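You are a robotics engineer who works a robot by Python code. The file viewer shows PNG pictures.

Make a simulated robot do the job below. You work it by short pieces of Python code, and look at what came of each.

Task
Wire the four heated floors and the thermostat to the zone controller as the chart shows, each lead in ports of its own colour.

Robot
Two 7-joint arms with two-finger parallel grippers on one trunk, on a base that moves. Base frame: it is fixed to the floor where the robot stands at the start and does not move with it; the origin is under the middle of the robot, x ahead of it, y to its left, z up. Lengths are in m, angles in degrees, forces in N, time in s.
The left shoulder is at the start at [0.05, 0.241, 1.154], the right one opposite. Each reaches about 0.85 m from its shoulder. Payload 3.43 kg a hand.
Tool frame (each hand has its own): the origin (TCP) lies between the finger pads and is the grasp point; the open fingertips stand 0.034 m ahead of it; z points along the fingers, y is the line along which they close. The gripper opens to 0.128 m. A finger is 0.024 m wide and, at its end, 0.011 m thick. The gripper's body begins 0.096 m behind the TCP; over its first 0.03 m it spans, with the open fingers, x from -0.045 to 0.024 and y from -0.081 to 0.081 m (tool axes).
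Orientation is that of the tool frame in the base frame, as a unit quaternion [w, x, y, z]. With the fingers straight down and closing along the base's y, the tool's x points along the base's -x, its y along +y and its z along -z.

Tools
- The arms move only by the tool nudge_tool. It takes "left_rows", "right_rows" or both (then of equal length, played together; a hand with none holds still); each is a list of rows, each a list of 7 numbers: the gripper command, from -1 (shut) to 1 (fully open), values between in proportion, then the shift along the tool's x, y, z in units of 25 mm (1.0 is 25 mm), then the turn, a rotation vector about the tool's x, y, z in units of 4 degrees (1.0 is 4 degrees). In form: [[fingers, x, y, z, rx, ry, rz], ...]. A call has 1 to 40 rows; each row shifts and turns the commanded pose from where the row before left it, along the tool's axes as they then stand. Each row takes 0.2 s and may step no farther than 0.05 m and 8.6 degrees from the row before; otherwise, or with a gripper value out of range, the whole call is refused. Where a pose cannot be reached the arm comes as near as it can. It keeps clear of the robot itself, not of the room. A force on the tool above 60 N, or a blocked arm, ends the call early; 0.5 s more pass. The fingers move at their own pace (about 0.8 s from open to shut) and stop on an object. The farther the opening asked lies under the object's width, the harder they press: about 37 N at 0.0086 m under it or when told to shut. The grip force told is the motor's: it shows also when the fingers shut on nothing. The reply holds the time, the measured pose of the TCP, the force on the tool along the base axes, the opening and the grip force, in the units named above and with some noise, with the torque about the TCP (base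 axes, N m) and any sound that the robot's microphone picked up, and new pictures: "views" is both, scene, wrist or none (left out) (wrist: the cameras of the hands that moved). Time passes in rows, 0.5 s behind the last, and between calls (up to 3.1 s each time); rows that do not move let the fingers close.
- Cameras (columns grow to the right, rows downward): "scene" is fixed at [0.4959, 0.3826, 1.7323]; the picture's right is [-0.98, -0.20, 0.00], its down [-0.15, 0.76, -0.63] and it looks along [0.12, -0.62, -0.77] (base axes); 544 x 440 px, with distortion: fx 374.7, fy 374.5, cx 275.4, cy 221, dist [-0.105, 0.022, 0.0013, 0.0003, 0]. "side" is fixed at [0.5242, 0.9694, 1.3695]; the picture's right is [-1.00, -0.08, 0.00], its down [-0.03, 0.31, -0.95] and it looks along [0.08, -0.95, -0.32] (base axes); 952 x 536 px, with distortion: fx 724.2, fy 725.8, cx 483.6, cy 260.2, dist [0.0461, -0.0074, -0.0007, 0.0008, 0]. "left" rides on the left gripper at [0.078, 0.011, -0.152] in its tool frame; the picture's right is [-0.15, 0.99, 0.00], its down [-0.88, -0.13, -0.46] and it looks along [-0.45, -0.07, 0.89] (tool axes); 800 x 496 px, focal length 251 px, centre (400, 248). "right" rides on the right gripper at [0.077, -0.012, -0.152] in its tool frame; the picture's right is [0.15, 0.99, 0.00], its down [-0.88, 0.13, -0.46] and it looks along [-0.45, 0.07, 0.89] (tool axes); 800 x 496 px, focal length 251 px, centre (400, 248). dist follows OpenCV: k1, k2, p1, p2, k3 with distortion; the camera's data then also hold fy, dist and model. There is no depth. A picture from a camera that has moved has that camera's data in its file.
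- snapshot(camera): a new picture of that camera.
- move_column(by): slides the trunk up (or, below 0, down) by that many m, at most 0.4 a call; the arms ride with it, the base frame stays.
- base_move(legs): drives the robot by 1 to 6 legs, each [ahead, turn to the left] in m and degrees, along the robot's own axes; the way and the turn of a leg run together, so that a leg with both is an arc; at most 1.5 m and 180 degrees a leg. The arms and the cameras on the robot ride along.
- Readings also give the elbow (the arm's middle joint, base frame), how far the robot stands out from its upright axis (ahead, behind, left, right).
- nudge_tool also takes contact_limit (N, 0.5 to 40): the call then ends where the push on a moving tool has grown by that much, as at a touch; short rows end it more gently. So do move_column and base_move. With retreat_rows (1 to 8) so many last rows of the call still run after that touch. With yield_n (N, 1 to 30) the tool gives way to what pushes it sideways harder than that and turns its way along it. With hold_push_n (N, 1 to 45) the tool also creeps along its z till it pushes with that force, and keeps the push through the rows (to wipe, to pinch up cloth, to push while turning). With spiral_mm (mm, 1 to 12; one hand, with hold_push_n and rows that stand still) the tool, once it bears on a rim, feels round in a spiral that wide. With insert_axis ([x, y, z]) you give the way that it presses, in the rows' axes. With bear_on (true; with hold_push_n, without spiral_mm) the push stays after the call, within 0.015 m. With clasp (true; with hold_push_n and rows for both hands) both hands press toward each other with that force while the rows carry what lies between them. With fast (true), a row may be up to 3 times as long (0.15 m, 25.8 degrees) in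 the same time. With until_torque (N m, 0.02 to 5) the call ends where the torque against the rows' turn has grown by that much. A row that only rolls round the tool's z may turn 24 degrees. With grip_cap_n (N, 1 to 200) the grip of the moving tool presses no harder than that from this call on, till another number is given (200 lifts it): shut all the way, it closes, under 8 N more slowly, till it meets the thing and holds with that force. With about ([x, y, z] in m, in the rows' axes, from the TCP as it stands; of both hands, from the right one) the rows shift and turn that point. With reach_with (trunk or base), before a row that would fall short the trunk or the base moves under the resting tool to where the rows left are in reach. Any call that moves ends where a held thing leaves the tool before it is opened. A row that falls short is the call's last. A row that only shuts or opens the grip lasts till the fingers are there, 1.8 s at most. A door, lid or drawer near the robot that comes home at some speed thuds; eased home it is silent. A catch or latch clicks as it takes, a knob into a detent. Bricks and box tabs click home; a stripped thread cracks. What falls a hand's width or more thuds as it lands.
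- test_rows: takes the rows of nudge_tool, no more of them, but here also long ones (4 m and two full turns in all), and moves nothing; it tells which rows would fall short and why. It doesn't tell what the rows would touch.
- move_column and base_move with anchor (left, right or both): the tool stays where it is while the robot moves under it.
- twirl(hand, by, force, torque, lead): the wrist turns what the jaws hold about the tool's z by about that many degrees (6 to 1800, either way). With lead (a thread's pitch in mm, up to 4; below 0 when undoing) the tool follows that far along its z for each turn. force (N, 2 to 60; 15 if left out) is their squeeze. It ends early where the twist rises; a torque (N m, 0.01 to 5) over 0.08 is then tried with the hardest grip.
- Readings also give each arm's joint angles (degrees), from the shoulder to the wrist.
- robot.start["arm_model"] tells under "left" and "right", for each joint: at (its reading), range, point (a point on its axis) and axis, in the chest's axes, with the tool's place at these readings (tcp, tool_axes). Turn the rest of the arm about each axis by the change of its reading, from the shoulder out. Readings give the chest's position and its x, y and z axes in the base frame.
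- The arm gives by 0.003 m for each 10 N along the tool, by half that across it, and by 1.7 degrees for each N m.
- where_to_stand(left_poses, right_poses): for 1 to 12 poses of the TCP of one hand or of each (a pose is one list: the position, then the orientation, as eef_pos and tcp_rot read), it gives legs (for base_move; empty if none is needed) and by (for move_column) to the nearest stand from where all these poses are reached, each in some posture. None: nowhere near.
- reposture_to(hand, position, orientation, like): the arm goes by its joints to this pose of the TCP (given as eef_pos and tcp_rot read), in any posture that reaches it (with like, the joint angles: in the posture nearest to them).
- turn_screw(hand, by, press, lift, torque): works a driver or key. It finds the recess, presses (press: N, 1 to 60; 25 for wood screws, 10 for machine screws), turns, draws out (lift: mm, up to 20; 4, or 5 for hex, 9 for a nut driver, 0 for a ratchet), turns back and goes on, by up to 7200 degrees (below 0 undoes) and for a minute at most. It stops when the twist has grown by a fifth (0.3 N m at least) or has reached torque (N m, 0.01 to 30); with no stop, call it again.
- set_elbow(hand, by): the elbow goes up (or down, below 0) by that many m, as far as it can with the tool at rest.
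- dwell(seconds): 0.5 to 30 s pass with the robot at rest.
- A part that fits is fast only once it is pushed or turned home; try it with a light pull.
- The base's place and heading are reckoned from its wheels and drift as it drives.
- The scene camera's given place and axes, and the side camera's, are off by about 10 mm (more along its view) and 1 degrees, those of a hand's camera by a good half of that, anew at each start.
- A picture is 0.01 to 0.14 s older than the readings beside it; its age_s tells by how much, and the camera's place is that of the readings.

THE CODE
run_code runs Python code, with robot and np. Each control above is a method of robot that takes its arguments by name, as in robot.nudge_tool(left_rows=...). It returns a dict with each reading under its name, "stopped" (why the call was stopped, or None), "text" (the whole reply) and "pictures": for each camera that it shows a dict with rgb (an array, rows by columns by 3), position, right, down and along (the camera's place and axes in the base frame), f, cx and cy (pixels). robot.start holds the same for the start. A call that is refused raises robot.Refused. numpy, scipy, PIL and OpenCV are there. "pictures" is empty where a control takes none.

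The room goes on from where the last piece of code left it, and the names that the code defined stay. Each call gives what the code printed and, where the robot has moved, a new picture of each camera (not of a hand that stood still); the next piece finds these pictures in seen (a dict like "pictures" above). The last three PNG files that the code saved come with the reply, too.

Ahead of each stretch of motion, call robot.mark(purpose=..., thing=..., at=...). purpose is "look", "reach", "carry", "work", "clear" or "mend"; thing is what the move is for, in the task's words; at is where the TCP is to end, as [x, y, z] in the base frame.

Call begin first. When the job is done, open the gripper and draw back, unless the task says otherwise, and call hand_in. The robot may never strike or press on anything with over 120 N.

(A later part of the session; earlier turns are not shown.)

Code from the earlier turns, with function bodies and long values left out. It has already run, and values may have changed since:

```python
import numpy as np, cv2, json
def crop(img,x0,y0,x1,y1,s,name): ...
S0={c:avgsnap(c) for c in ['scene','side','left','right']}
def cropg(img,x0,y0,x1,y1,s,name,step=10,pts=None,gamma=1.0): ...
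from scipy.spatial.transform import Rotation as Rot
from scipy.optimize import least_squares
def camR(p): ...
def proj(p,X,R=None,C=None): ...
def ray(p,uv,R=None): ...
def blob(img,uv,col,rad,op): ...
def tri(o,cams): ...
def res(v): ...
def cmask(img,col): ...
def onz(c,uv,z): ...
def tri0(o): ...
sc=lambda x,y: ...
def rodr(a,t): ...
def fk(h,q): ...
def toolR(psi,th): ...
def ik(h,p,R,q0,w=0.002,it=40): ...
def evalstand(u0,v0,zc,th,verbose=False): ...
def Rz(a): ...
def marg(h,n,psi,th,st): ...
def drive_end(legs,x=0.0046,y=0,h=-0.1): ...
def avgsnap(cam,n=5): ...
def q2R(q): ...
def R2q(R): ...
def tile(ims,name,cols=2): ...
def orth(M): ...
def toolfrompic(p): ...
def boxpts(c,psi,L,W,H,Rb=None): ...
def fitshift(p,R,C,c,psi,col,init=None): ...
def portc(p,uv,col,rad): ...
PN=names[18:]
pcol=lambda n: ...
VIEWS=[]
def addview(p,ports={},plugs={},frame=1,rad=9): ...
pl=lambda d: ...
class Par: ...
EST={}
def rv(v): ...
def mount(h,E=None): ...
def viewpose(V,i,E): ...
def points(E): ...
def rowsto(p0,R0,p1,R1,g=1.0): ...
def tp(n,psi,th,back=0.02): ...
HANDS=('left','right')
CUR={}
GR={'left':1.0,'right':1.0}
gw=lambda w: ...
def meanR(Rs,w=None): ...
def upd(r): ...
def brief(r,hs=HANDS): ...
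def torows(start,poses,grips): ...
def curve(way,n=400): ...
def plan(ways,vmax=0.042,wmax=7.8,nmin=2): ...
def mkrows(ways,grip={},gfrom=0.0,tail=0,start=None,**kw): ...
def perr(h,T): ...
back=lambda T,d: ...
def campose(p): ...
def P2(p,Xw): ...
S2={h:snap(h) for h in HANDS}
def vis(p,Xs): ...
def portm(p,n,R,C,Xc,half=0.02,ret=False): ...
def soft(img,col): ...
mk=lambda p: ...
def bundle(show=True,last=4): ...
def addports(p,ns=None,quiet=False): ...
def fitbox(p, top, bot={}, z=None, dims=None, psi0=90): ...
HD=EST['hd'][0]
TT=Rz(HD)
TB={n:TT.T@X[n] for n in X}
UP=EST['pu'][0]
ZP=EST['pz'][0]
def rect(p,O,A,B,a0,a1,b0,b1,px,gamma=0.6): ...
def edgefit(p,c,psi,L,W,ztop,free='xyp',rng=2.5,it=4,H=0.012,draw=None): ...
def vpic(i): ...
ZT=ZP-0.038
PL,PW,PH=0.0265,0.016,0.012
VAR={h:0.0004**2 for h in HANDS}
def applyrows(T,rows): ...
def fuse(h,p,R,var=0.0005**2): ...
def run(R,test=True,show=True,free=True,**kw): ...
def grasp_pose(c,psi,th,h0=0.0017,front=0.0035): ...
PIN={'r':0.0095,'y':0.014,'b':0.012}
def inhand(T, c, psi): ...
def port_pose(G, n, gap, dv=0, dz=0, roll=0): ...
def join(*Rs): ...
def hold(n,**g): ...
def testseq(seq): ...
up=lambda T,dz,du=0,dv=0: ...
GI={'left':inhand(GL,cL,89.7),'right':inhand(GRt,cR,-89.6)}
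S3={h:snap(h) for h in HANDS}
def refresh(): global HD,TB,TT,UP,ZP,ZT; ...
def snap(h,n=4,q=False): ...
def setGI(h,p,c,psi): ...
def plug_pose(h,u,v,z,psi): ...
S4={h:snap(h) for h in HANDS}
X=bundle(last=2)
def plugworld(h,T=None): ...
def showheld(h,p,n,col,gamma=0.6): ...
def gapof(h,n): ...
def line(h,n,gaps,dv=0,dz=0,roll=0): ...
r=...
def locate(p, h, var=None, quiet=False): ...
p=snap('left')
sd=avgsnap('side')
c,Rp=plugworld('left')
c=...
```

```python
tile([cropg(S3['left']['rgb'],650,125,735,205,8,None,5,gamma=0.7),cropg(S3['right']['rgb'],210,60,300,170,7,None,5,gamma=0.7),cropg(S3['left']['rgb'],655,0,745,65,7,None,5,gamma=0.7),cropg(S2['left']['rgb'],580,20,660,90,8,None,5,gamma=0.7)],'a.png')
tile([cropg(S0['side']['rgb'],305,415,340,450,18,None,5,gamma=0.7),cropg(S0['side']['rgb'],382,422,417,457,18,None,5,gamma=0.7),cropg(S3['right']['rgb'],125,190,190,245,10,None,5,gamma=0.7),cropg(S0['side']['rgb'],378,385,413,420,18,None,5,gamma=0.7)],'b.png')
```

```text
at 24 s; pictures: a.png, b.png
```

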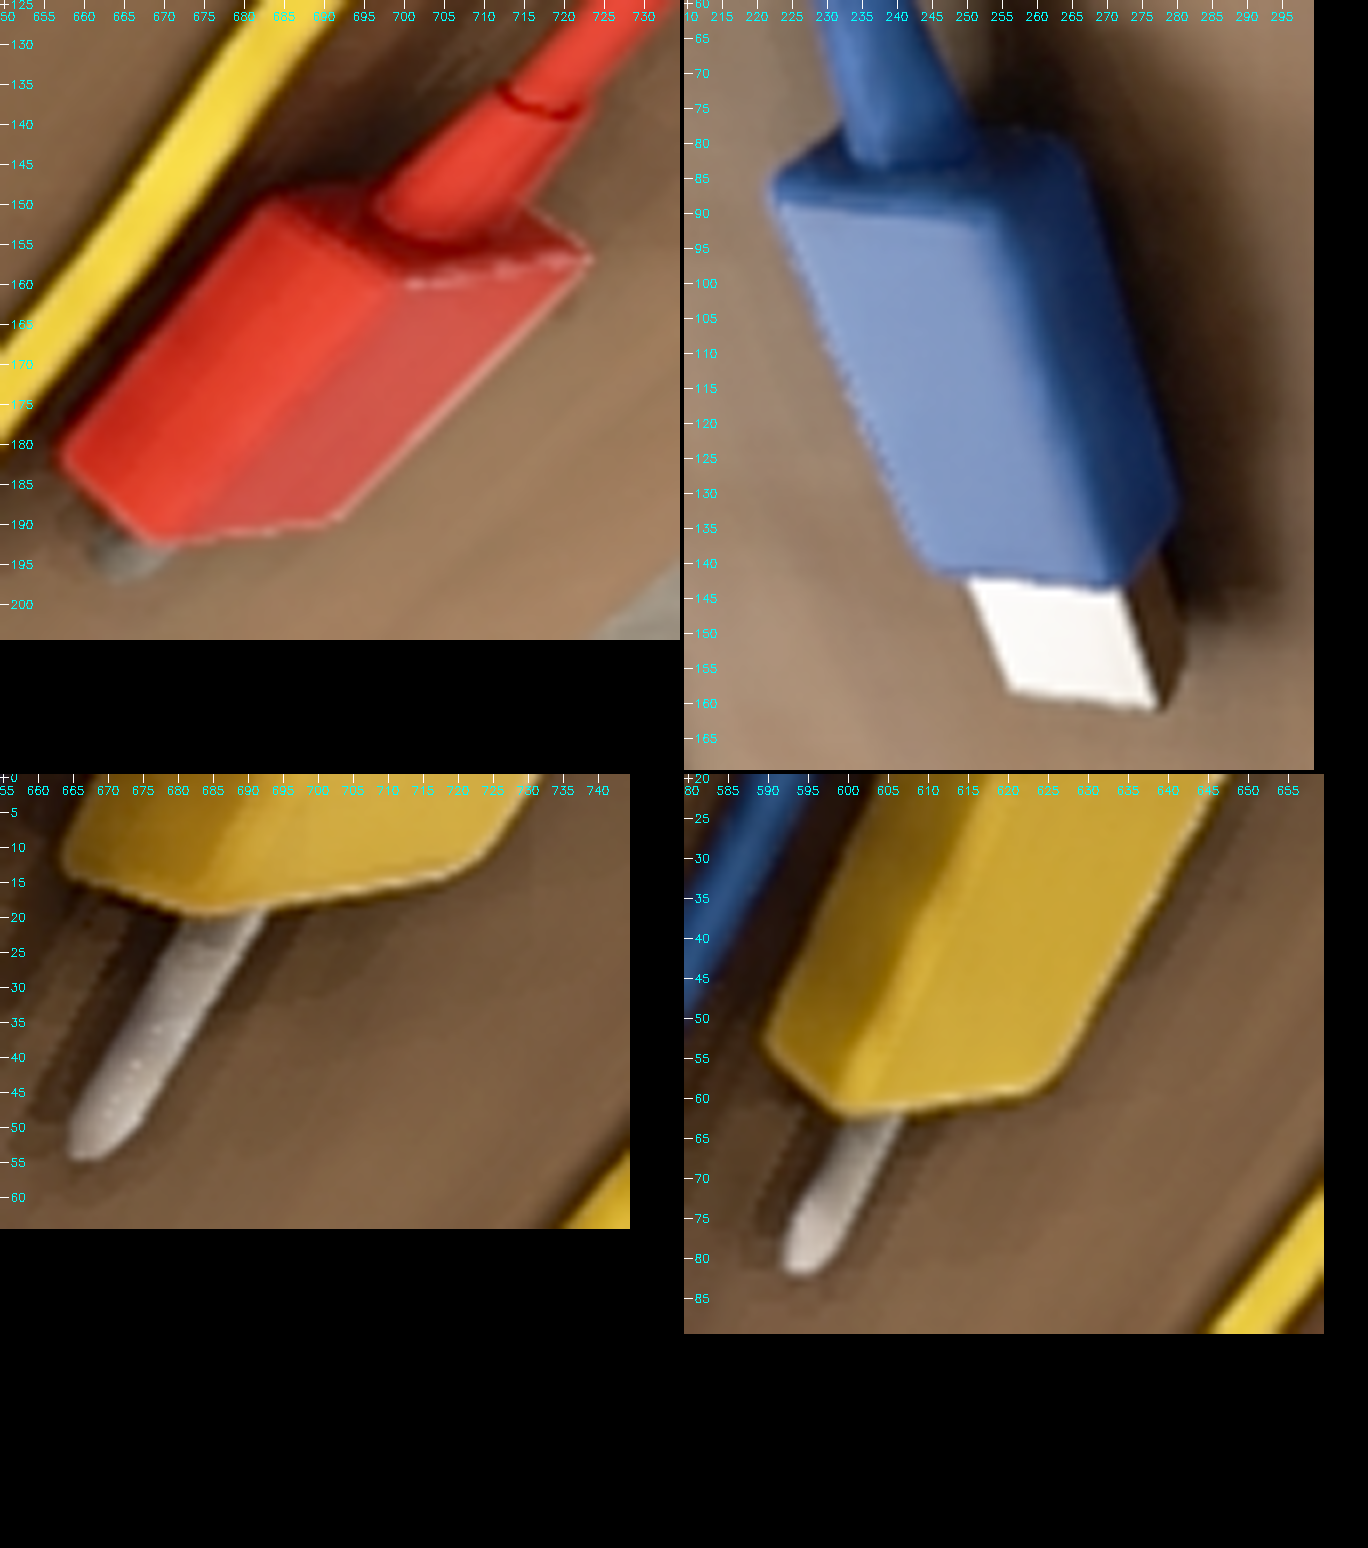

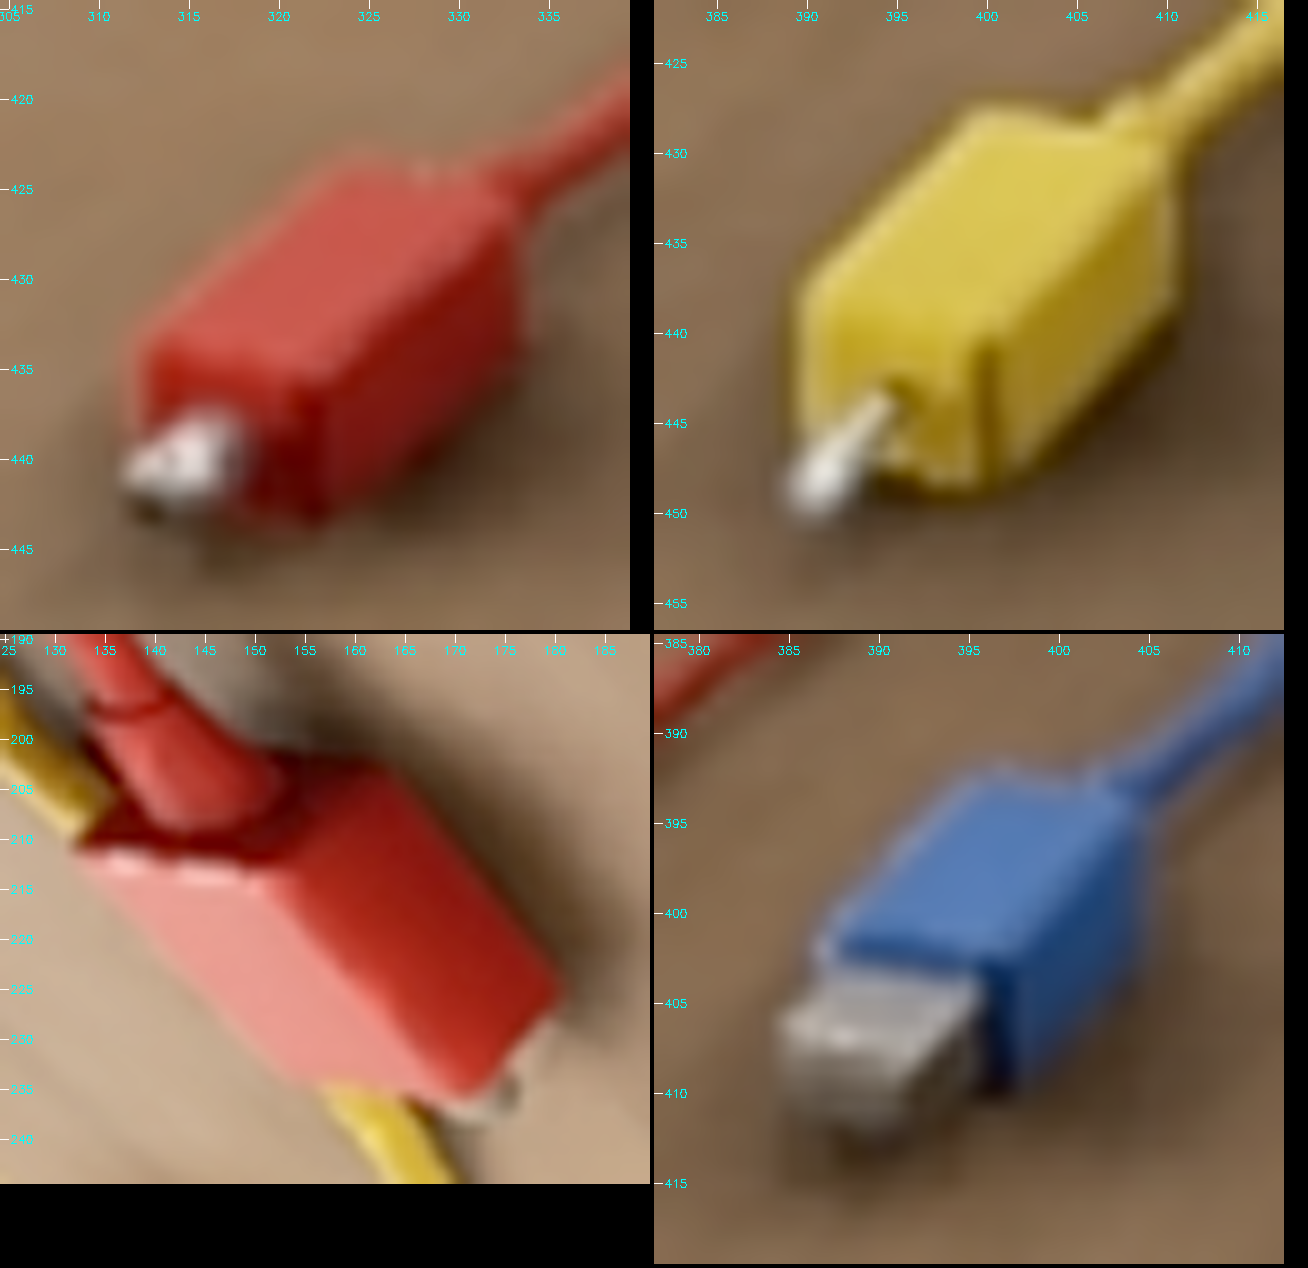

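```python
def triv(obs):
    A=np.zeros((3,3));b=np.zeros(3)
    for p,uv in obs:
        R,C=campose(p);d=ray(p,uv,R)[0];M=(np.eye(3)-np.outer(d,d));w=(p['f']/np.linalg.norm(C-TT@np.array([0.7,-0.1,0.86])))**2;A+=M;b+=M@C
    x=np.linalg.solve(A,b);return TT.T@x,[(P2(p,x)[0]-uv).round(1) for p,uv in obs]
v6,v7,v8,v9=[vpic(i) for i in(6,7,8,9)]
print(triv([(v7,(309.5,149.5)),(v9,(256,158.3))]),triv([(v7,(322,150.7)),(v9,(277.2,161))]))
print(triv([(v6,(594.5,80.3)),(v8,(667.3,52))]),triv([(v6,(594.5,80.3)),(v8,(667.3,52)),(vpic(4),(539.3,168))]))
# rounded-box silhouette fit
sph=np.array([[np.cos(a)*np.cos(b),np.sin(a)*np.cos(b),np.sin(b)] for a in np.linspace(0,2*np.pi,16,endpoint=False) for b in np.linspace(-1.57,1.57,9)])
def sil(p,c,psi,L,W,H,rr):
    P=(boxpts(np.zeros(3),0,L-2*rr,W-2*rr,H-2*rr)[:,None]+rr*sph[None]).reshape(-1,3)@(TT@Rz(psi)).T+c
    return cv2.convexHull(P2(p,P).astype(np.float32))
def silfit(data,c,psi,W=None):
    def f(v):
        out=[]
        for p,pts in data:
            hq=sil(p,v[:3]-1,v[3]-200,*v[4:8]);out+=[cv2.pointPolygonTest(hq,(float(a),float(b)),True) for a,b in pts]
        out.append((v[7]-0.0015)/0.001)
        if W: out.append((v[5]-W)/0.0001)
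        return np.array(out)
    def J(v):
        st_=np.array([2e-4]*3+[0.3]+[2e-4]*4);return np.array([(f(v+d)-f(v-d))/(2*s) for d,s in zip(np.diag(st_),st_)]).T
    so=least_squares(f,np.r_[c+1,psi+200,0.028,0.016,0.014,0.0015],J,x_scale=[1e-3]*3+[1]+[1e-3]*4);v=so.x
    return TT.T@(v[:3]-1),round(v[3]-200,2),v[4:],np.sqrt(np.mean(so.fun**2)).round(2)
print(silfit([(v8,[(662,174.5),(670,164.5),(679,153),(690,147.6),(657,181.5),(662.5,187),(668,192.8),(680,191.4),(690,190),(700,181),(710,171),(720,160.7),(724,156.8),(718,152)]),
 (v6,[(606,164.5),(612,155.5),(618,147.5),(602.8,170),(606,174.5),(610,178.7),(618,177.8),(625,177),(632,170),(640,160),(646.5,152),(643,148.5)])],TT@np.array([0.6285,0.171,0.857]),90))
print(silfit([(v9,[(221.5,86),(227,81),(228,104),(236,123),(243,139),(247,141.8),(260,142.6),(272,143.7),(277,138),(280.5,131),(276,115),(270,95),(265,81),(259,78)]),
 (v7,[(296.3,109),(299,104.5),(299,121),(302.5,135),(305,139.5),(313,140.2),(320.5,141.2),(324.3,134),(322.3,121),(319.5,106),(315,102.8)])],TT@np.array([0.7326,-0.3613,0.857]),-88))
```

```text
(array([ 0.729 , -0.3842,  0.8617]), [array([ 0.1, -0.5]), array([-0.1,  0.8])]) (array([ 0.7398, -0.3854,  0.8592]), [array([ 0.1, -0.3]), array([-0.1,  0.5])])
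(array([0.692 , 0.0952, 0.8577]), [array([-0.1, -0.1]), array([0.1, 0.1])]) (array([0.6916, 0.0955, 0.8572]), [array([ 0., -0.]), array([-0.1,  0.4]), array([-0.1,  0. ])])
(array([0.6297, 0.17  , 0.8578]), np.float64(90.76), array([0.0274, 0.0155, 0.0138, 0.0013]), np.float64(0.21))
(array([ 0.7334, -0.3594,  0.8565]), np.float64(-86.69), array([0.0275, 0.016 , 0.0142, 0.0017]), np.float64(0.41))
at 24 s; pictures: none, as the robot has not moved
```

```python
PL,PW,PH=0.028,0.016,0.014;PIN={'r':0.010,'y':0.014,'b':0.012}
def refresh():
    global HD,TT,TB,UP,ZP,ZT
    HD=EST['hd'][0];TT=Rz(HD);TB={n:TT.T@X[n] for n in X};UP=EST['pu'][0];ZP=EST['pz'][0];ZT=ZP-0.040
refresh()
for h in HANDS: GI[h]=(GI[h][0]-GI[h][1][:,2]*0.001,GI[h][1])
print(gapof('left','slH'),gapof('right','2H'))
r=run({'left_rows':line('left','slH',[0.0105,0.009,0.0075,0.006,0.0045,0.003,0.002,0.001,0.0,-0.001,-0.002],dv=0.0002,dz=0.0002)+[[-1,0,0,0,0,0,0]]*2},contact_limit=14,free=False)
print('gap,dv,dz',gapof('left','slH'),r['left_ft_torque'])
```

```text
[11.4  0.6  0.8] [18.8  0.2  0.5]
t 26.8 stopped None {"left joints allow a turn about the tool's z of": [10.0, -330.0], 'heard': 'snap'}
  left uvz [0.9341 0.2506 0.9225] F [-9.   1.1  7. ] w 0.0148 g 37.0 q [98.7, 56.9, -118.3, 76.8, -89.0, 47.7, -159.0]
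gap,dv,dz [ 3.  -0.3 -0.1] [0.04, 0.02, 0.03]
at 27 s; pictures: scene, left, side
```

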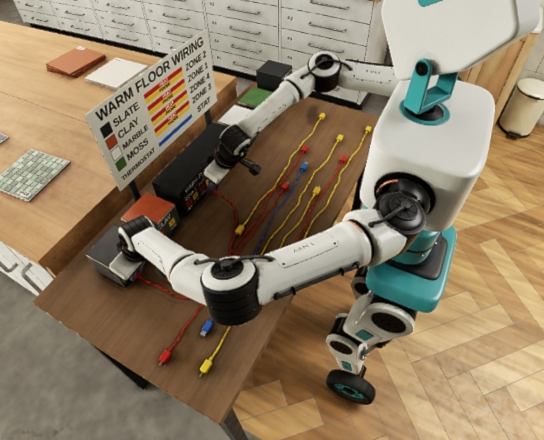

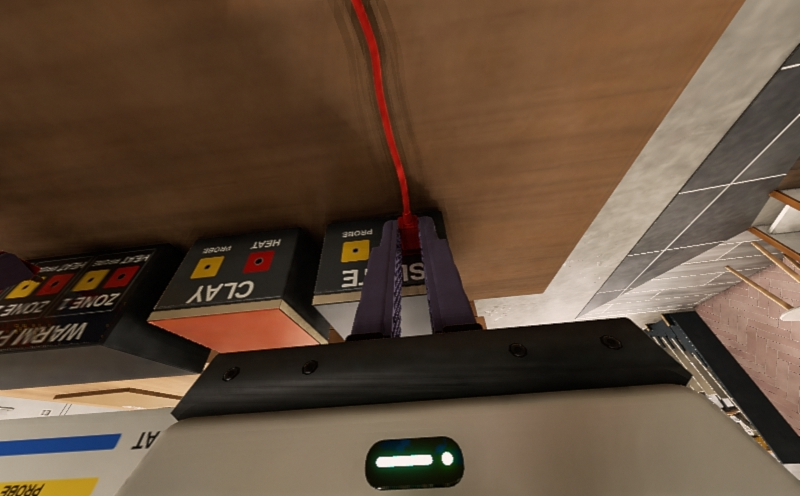

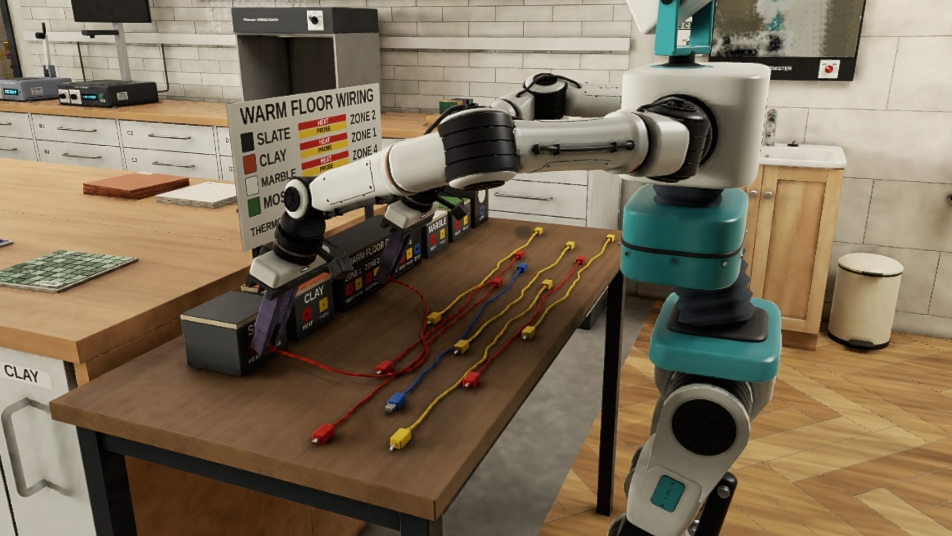

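```python
p=snap('left');locate(p,'left');print(gapof('left','slH'),r['chest position'],r['robot x, y, heading'],r['chest axes'])
for n in('slP','clH','clP','1H'): print(n,portm(p,n,*campose(p),X[n])[1:])
c,Rp=plugworld('left');print(np.degrees(Rot.from_matrix(TT.T@Rp).as_rotvec()))
sd=avgsnap('side')
tile([showheld('left',p,'slH','r'),cropg(sd['rgb'],240,325,290,365,15,None,5,gamma=0.6,pts=P2(sd,np.array([c,X['slH']])))],'a.png')
```

```text
left pic-est [-1.3  0.5  0.7] [-0.08 -0.08  0.02]
left located by 6 shift [-0.2  0.3  0.4] [-0.03 -0.   -0.06] rms 0.53
[3.5 0.1 0.5] [0.2663, -0.2739, 1.2137] [0.269, -0.2753, -15.7] [[0.9627, -0.2705, 0.0016], [0.2705, 0.9627, 0.0004], [-0.0016, 0.0001, 1.0]]
slP (array([0.0243, 0.0224]), array([0., 0.]))
clH (array([0.0235, 0.0215]), array([-0., -0.]))
clP (array([0.0246, 0.0225]), array([0.0001, 0.    ]))
1H (array([0.0239, 0.0223]), array([-0.0002,  0.0001]))
[-0.0685  0.7137  0.3344]
at 27 s; pictures: a.png
```

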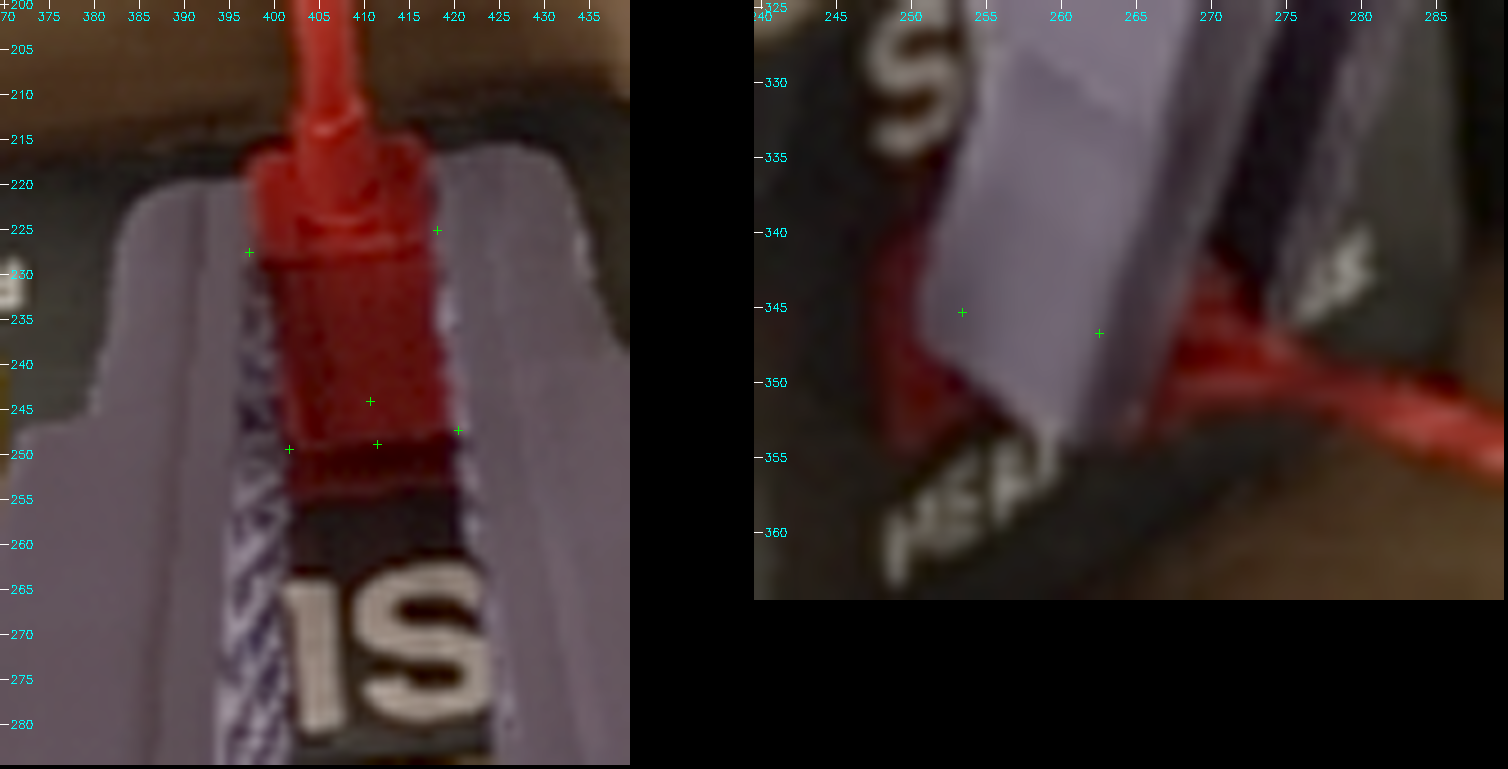

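```python
def shiftrows(h,steps,g=None):
    R=CUR[h][1];return [[GR[h] if g is None else g]+[float(x) for x in R.T@TT@np.array(s)/0.025]+[0,0,0] for s in steps]
r=run({'left_rows':shiftrows('left',[(0.001,0,0.0005)]*4+[(0,0,0)]*2)},contact_limit=12,free=False)
p=snap('left');locate(p,'left');print(gapof('left','slH'),r['left_ft_torque'])
for n in('slP','clH'): print(n,portm(p,n,*campose(p),X[n])[1:])
c,Rp=plugworld('left');print(np.degrees(Rot.from_matrix(TT.T@Rp).as_rotvec()))
tile([showheld('left',p,'slH','r')],'a.png',1)
```

```text
t 28.2 stopped None {"left joints allow a turn about the tool's z of": [10.0, -330.0]}
  left uvz [0.9349 0.2512 0.9231] F [-14.8  -0.1   5.1] w 0.0148 g 37.0 q [98.3, 56.2, -117.9, 75.4, -87.8, 48.5, -160.4]
left pic-est [ 0.7 -1.  -0.8] [ 0.06 -0.1   0.02]
left located by 6 shift [0.4 0.2 0.5] [ 0.02 -0.01 -0.03] rms 0.46
[2.1 0.1 0.5] [0.02, 0.2, -0.04]
slP (array([0.0243, 0.0225]), array([0.    , 0.0001]))
clH (array([0.0236, 0.0216]), array([-0.,  0.]))
[-0.1409  1.3833  0.108 ]
at 28 s; pictures: scene, side, a.png
```

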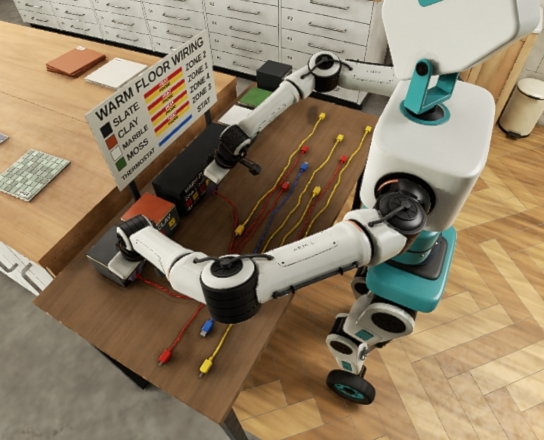

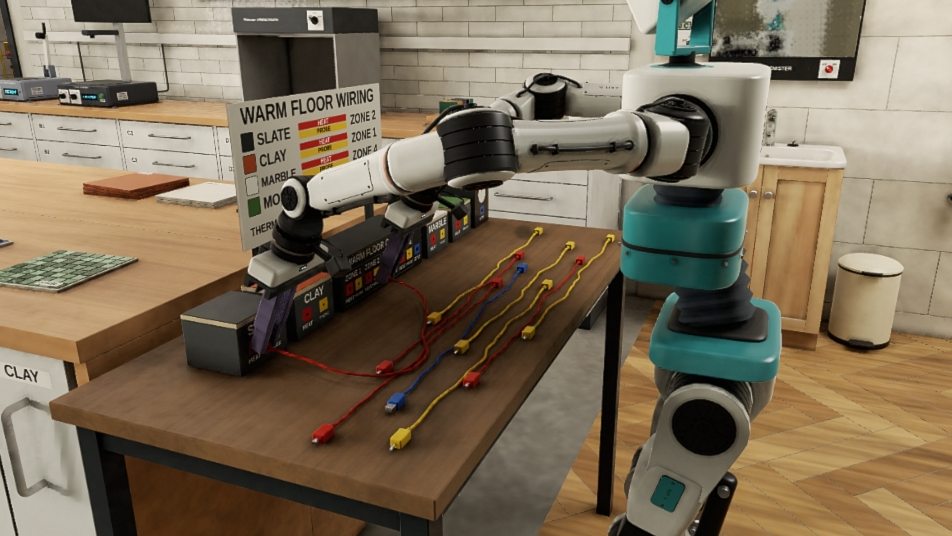

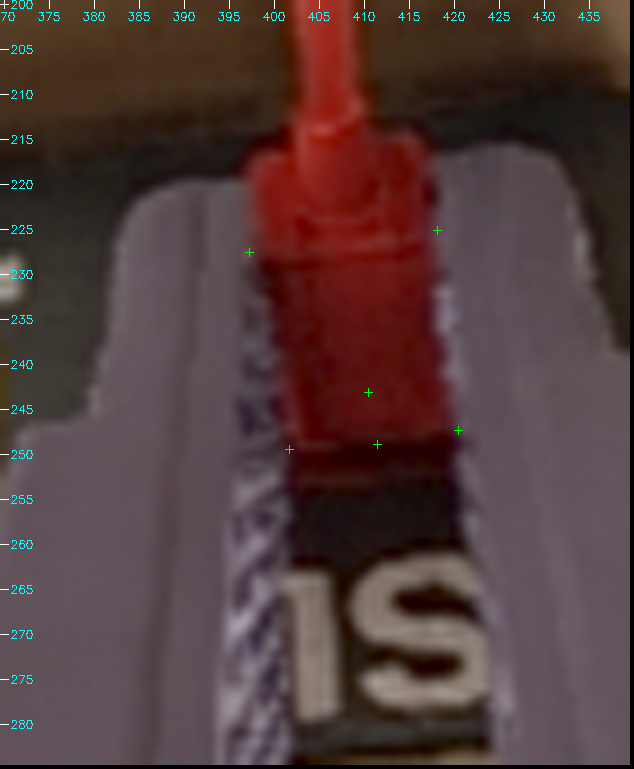

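```python
pa=p
r=run({'left_rows':shiftrows('left',[(0.001,0,0.0005)]*3+[(0,0,0)]*2)},contact_limit=12,free=False)
p=snap('left');locate(p,'left');print(gapof('left','slH'),r['left_ft_torque'])
for n in('slP','clH'): print(n,portm(p,n,*campose(p),X[n])[1:])
c,Rp=plugworld('left');print(np.degrees(Rot.from_matrix(TT.T@Rp).as_rotvec()))
tile([showheld('left',pa,'slH','r'),showheld('left',p,'slH','r')],'a.png',2)
```

```text
t 29.4 stopped None {"left joints allow a turn about the tool's z of": [10.0, -330.0]}
  left uvz [0.9352 0.2513 0.9234] F [-17.   -1.7   3.5] w 0.0148 g 37.0 q [98.3, 55.9, -117.7, 74.9, -87.2, 49.0, -161.0]
left pic-est [-0.2 -0.4 -1.4] [-0.01 -0.13  0.13]
left located by 6 shift [0.6 0.1 0.5] [ 0.   -0.01  0.03] rms 0.4
[2.  0.2 0.5] [0.07, 0.31, -0.08]
slP (array([0.0243, 0.0224]), array([-0.,  0.]))
clH (array([0.0236, 0.0216]), array([-0.0001, -0.    ]))
[-0.2081  1.7091  0.0735]
at 29 s; pictures: scene, side, a.png
```

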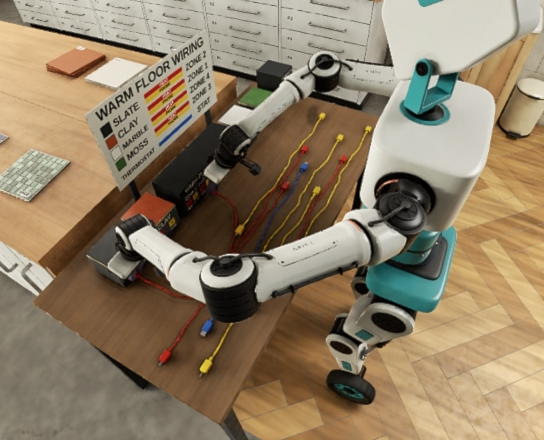

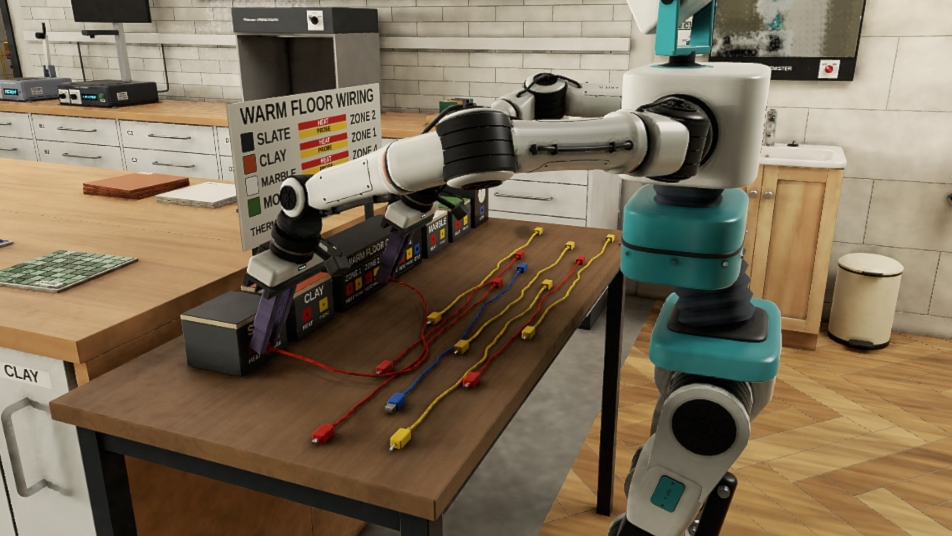

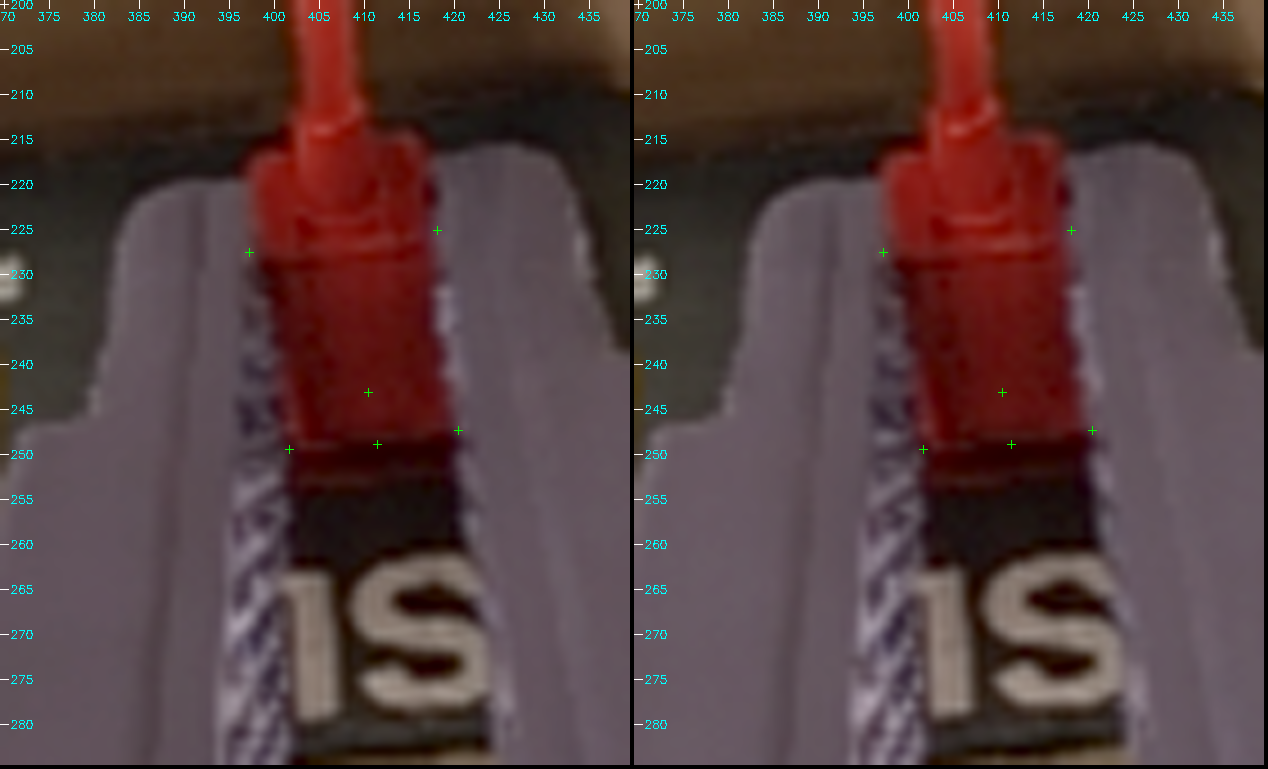

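```python
r=run({'left_rows':shiftrows('left',[(-0.004,0,-0.0012)]*2+[(-0.002,0,-0.0006)]*2+[(-0.001,0,-0.0002)]+[(0,0,0)]*2)},free=False)
p=snap('left');locate(p,'left');print(gapof('left','slH'),r['left_ft_torque'])
c,Rp=plugworld('left');print(np.degrees(Rot.from_matrix(TT.T@Rp).as_rotvec()))
tile([showheld('left',pa,'slH','r'),showheld('left',p,'slH','r')],'a.png',2)
```

```text
t 30.9 stopped None {"left joints allow a turn about the tool's z of": [10.0, -330.0]}
  left uvz [0.9342 0.251  0.9216] F [3.2 1.3 2.6] w 0.0148 g 37.1 q [98.6, 57.8, -118.2, 78.0, -90.3, 46.8, -158.1]
left pic-est [0.7 0.4 0.3] [-0.24 -0.14  0.2 ]
left located by 6 shift [0.  0.  0.9] [-0.07 -0.01 -0.03] rms 0.48
[2.2 0.2 0.4] [0.01, -0.18, 0.03]
[-0.0951 -0.2553  0.2648]
at 31 s; pictures: scene, side, a.png
```

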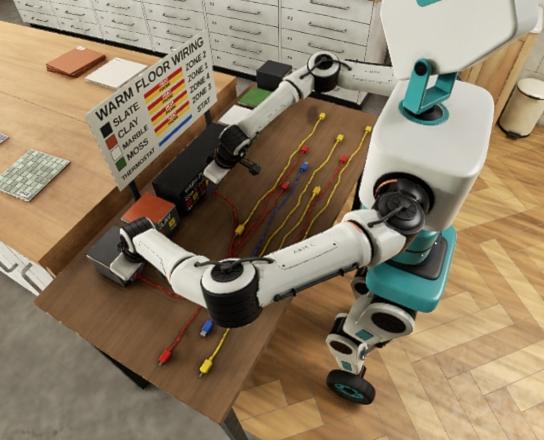

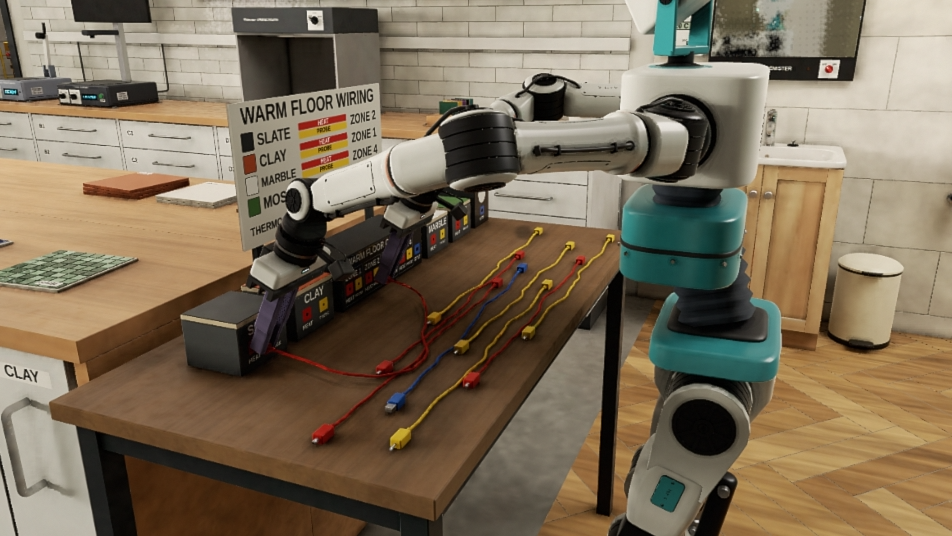

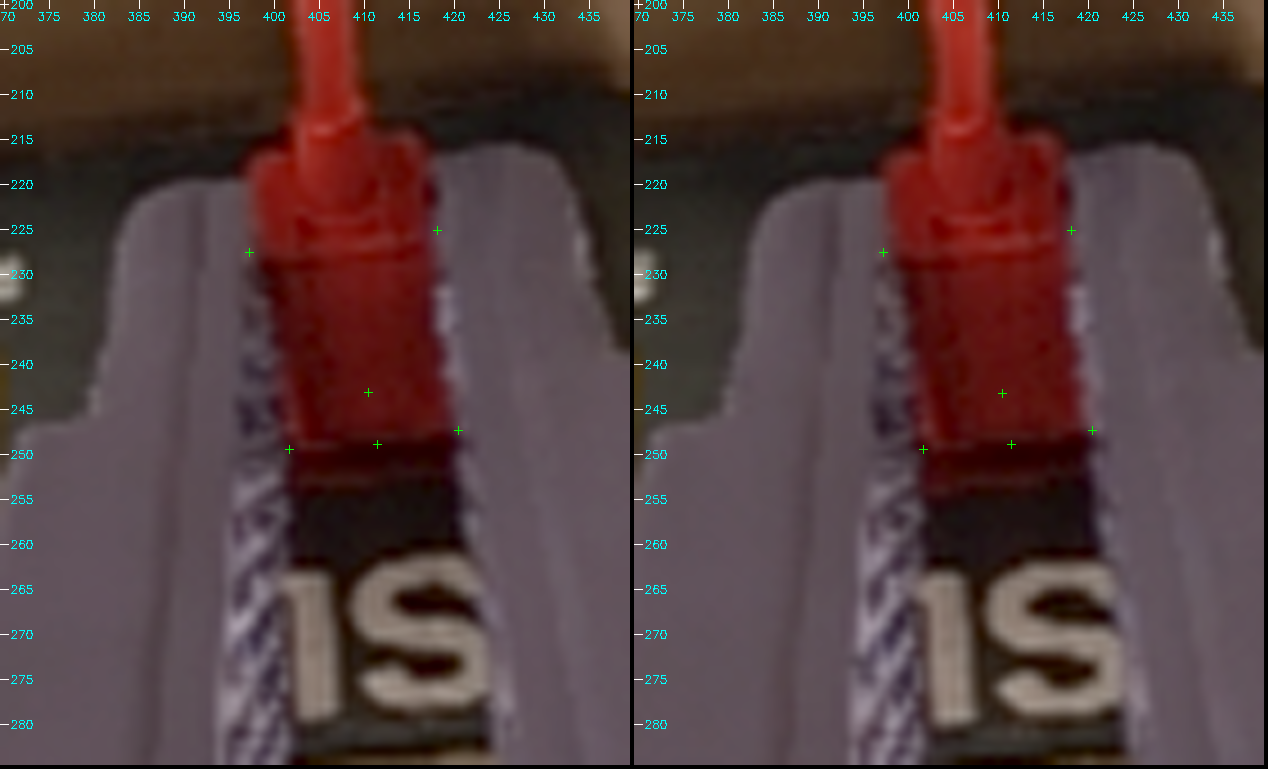

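```python
def pushrows(h,n,col,dz=0.0007,dv=0.0001,roll=0,end=-0.008):
    g0=gapof(h,n)[0]/1000;gt=PIN[col]+0.004
    gs=list(np.linspace(g0,gt,max(2,int(np.ceil((g0-gt)/0.003))+1))[1:])+list(np.linspace(gt,end,int(np.ceil((gt-end)/0.002))+1)[1:])
    Ts=[port_pose(GI[h],n,g,dv,dz+0.3*max(0,0.003-g),roll) for g in gs]
    return torows(CUR[h],Ts,[-1]*len(gs))+[[-1,0,0,0,0,0,0]]*2
def state(h,n,col,name=None):
    p=snap(h,q=True);locate(p,h);c,Rp=plugworld(h)
    print(h,n,'gap,dv,dz',gapof(h,n),'rot',np.degrees(Rot.from_matrix(TT.T@Rp).as_rotvec()).round(1))
    return showheld(h,p,n,col)
robot.mark(purpose='clear',thing='red plug in Slate HEAT',at=[float(x) for x in CUR['left'][0]])
r=run({'left_rows':shiftrows('left',[(0.002,0,0.001)],-1)+[[gw(0.024),0,0,0,0,0,0]]},free=False,test=False)
im0=state('right','2H','r')
robot.mark(purpose='work',thing='red plug into Zone 2 HEAT',at=[float(x) for x in port_pose(GI['right'],'2H',0.002)[0]])
r=run({'right_rows':pushrows('right','2H','r')},contact_limit=19,free=False)
tile([im0,state('right','2H','r')],'a.png')
```

```text
t 31.9 stopped None {"left joints allow a turn about the tool's z of": [10.0, -330.0]}
  left uvz [0.934  0.251  0.9208] F [-0.3 -0.7  0. ] w 0.0238 g 0.0 q [98.3, 57.4, -117.9, 77.2, -89.4, 47.3, -158.9]
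right located by 10 shift [-0.3  0.4  0.2] [-0.01 -0.   -0.07] rms 0.19
right 2H gap,dv,dz [18.9  0.3  0.5] rot [-0.  -0.4 -0.1]
t 35.1 stopped None {"right joints allow a turn about the tool's z of": [290.0, -60.0], 'heard': 'snap'}
  right uvz [ 0.9375 -0.0949  0.9226] F [-15.1  -1.8  -4.5] w 0.0146 g 37.1 q [91.4, -11.7, -111.4, 50.8, -97.4, 64.5, -110.9]
right located by 9 shift [-0.  -0.4  0.5] [-0.05 -0.01  0.05] rms 0.24
right 2H gap,dv,dz [1.6 0.7 0. ] rot [-0.2  1.7 -0. ]
at 35 s; pictures: scene, right, left, side, a.png
```

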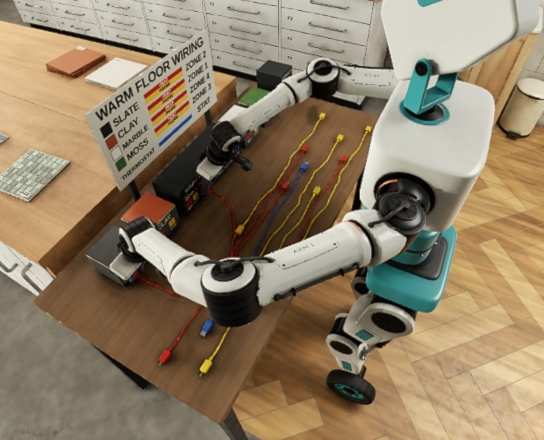

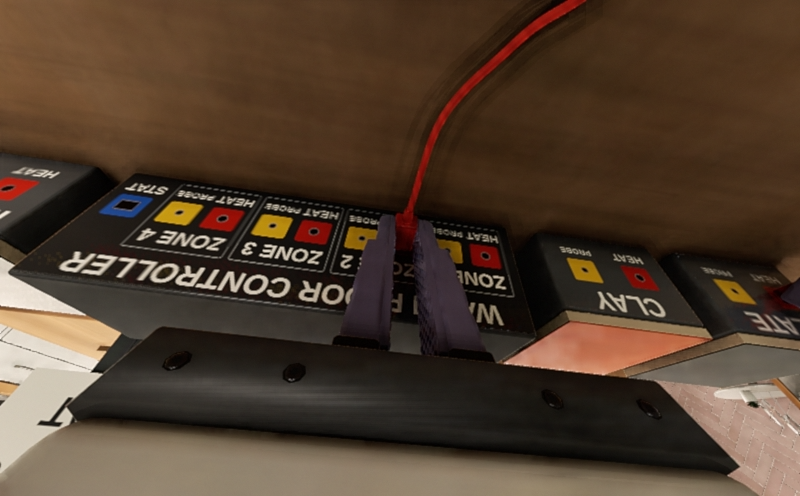

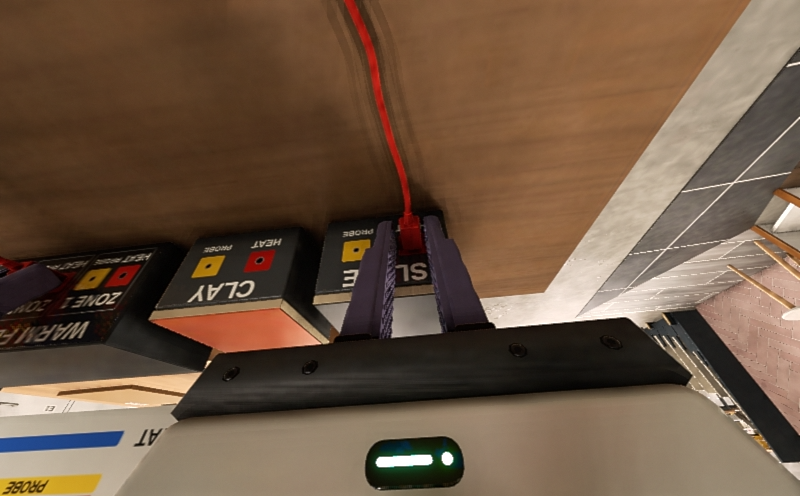

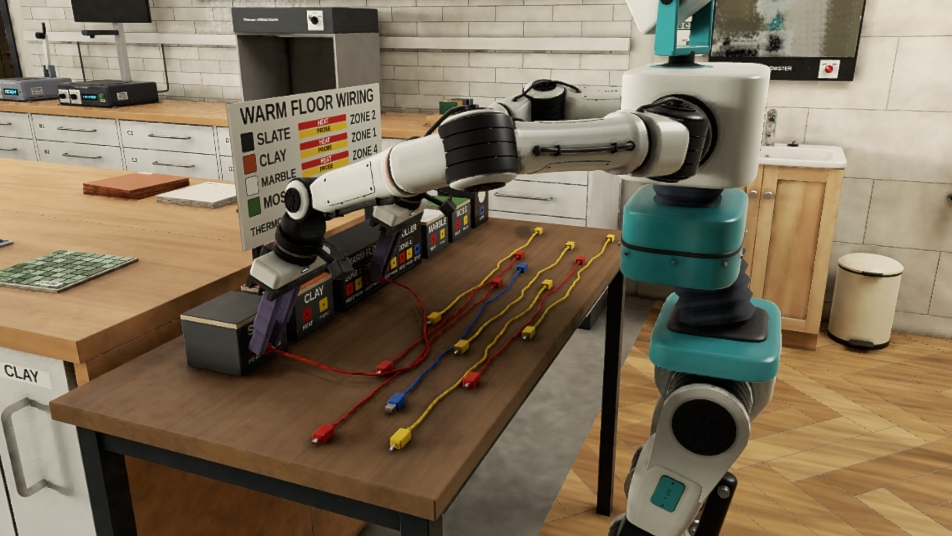

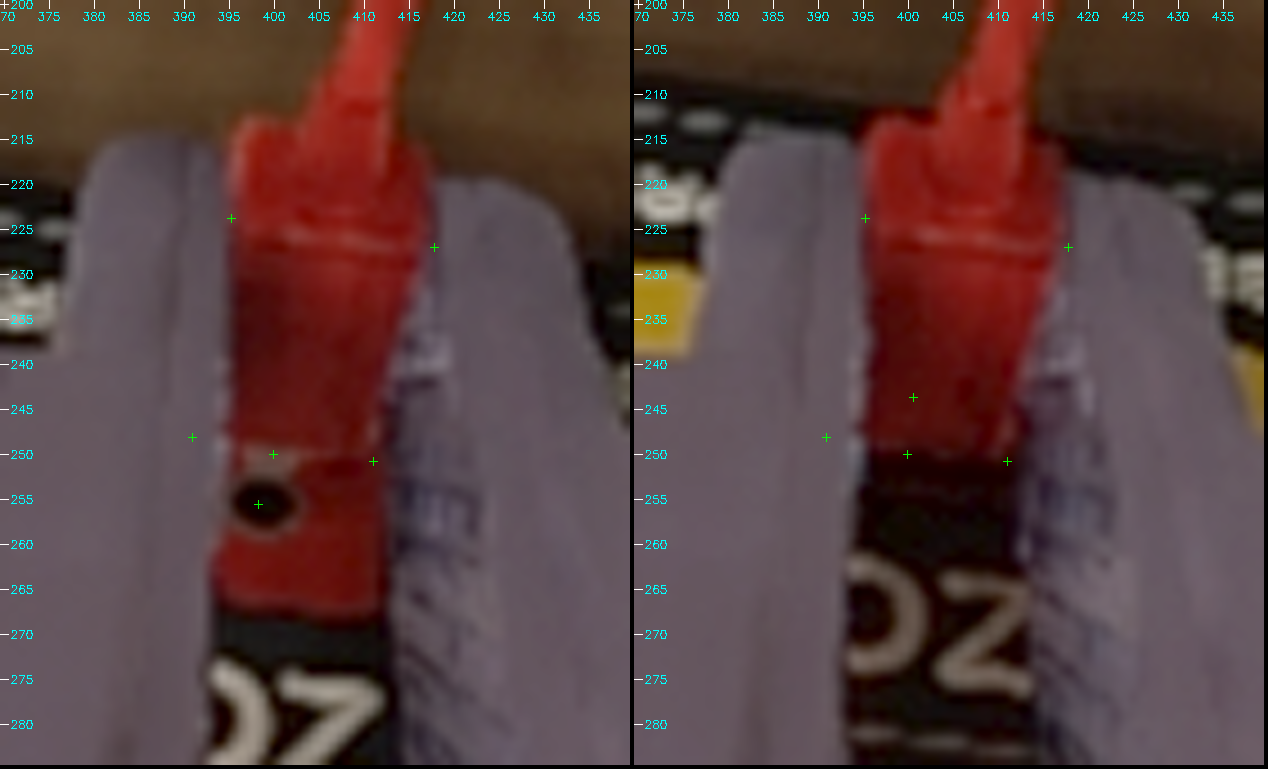

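```python
def pullrows(h,du,dz):
    fr=[0.35,0.35,0.2,0.1]
    return shiftrows(h,[(du*f,0,dz*f) for f in fr]+[(0,0,0)]*2,-1)
r=run({'right_rows':pullrows('right',-0.0118,-0.004)},free=False)
im=state('right','2H','r')
def topview(p,z=None,u0=0.54,u1=1.0,v0=-0.78,v1=0.46,px=0.0009,gamma=0.75,marks=True):
    im=rect(p,np.array([0,0,ZT+0.004 if z is None else z]),-TT[:,1],TT[:,0],-v1,-v0,u0,u1,px,gamma)
    for v in np.arange(np.ceil(v0*20)/20,v1,0.05):
        x=int((v1-v)/px);cv2.line(im,(x,0),(x,8),(255,255,255),1);cv2.putText(im,f'{v:.2f}',(x-16,20),0,0.38,(0,255,255),1)
    for u in np.arange(np.ceil(u0*20)/20,u1,0.05):
        y=int((u1-u)/px);cv2.line(im,(0,y),(8,y),(255,255,255),1);cv2.putText(im,f'{u:.2f}',(10,y+4),0,0.38,(0,255,255),1)
    return im
def maps(name='m.png',**kw): tile([topview(avgsnap('scene',5),**kw),topview(avgsnap('side',3),**kw)],name,1)
maps()
```

```text
t 36.4 stopped None {"right joints allow a turn about the tool's z of": [300.0, -60.0]}
  right uvz [ 0.936  -0.0957  0.9218] F [ 3.3  1.5 -1.8] w 0.0146 g 37.3 q [92.2, -10.4, -112.4, 54.8, -99.8, 63.2, -107.0]
right located by 9 shift [ 0.2 -0.1  0.4] [ 0.01 -0.01  0.05] rms 0.24
right 2H gap,dv,dz [ 1.5  0.6 -0.2] rot [ 0.1 -0.1  0.1]
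at 36 s; pictures: scene, side, m.png
```

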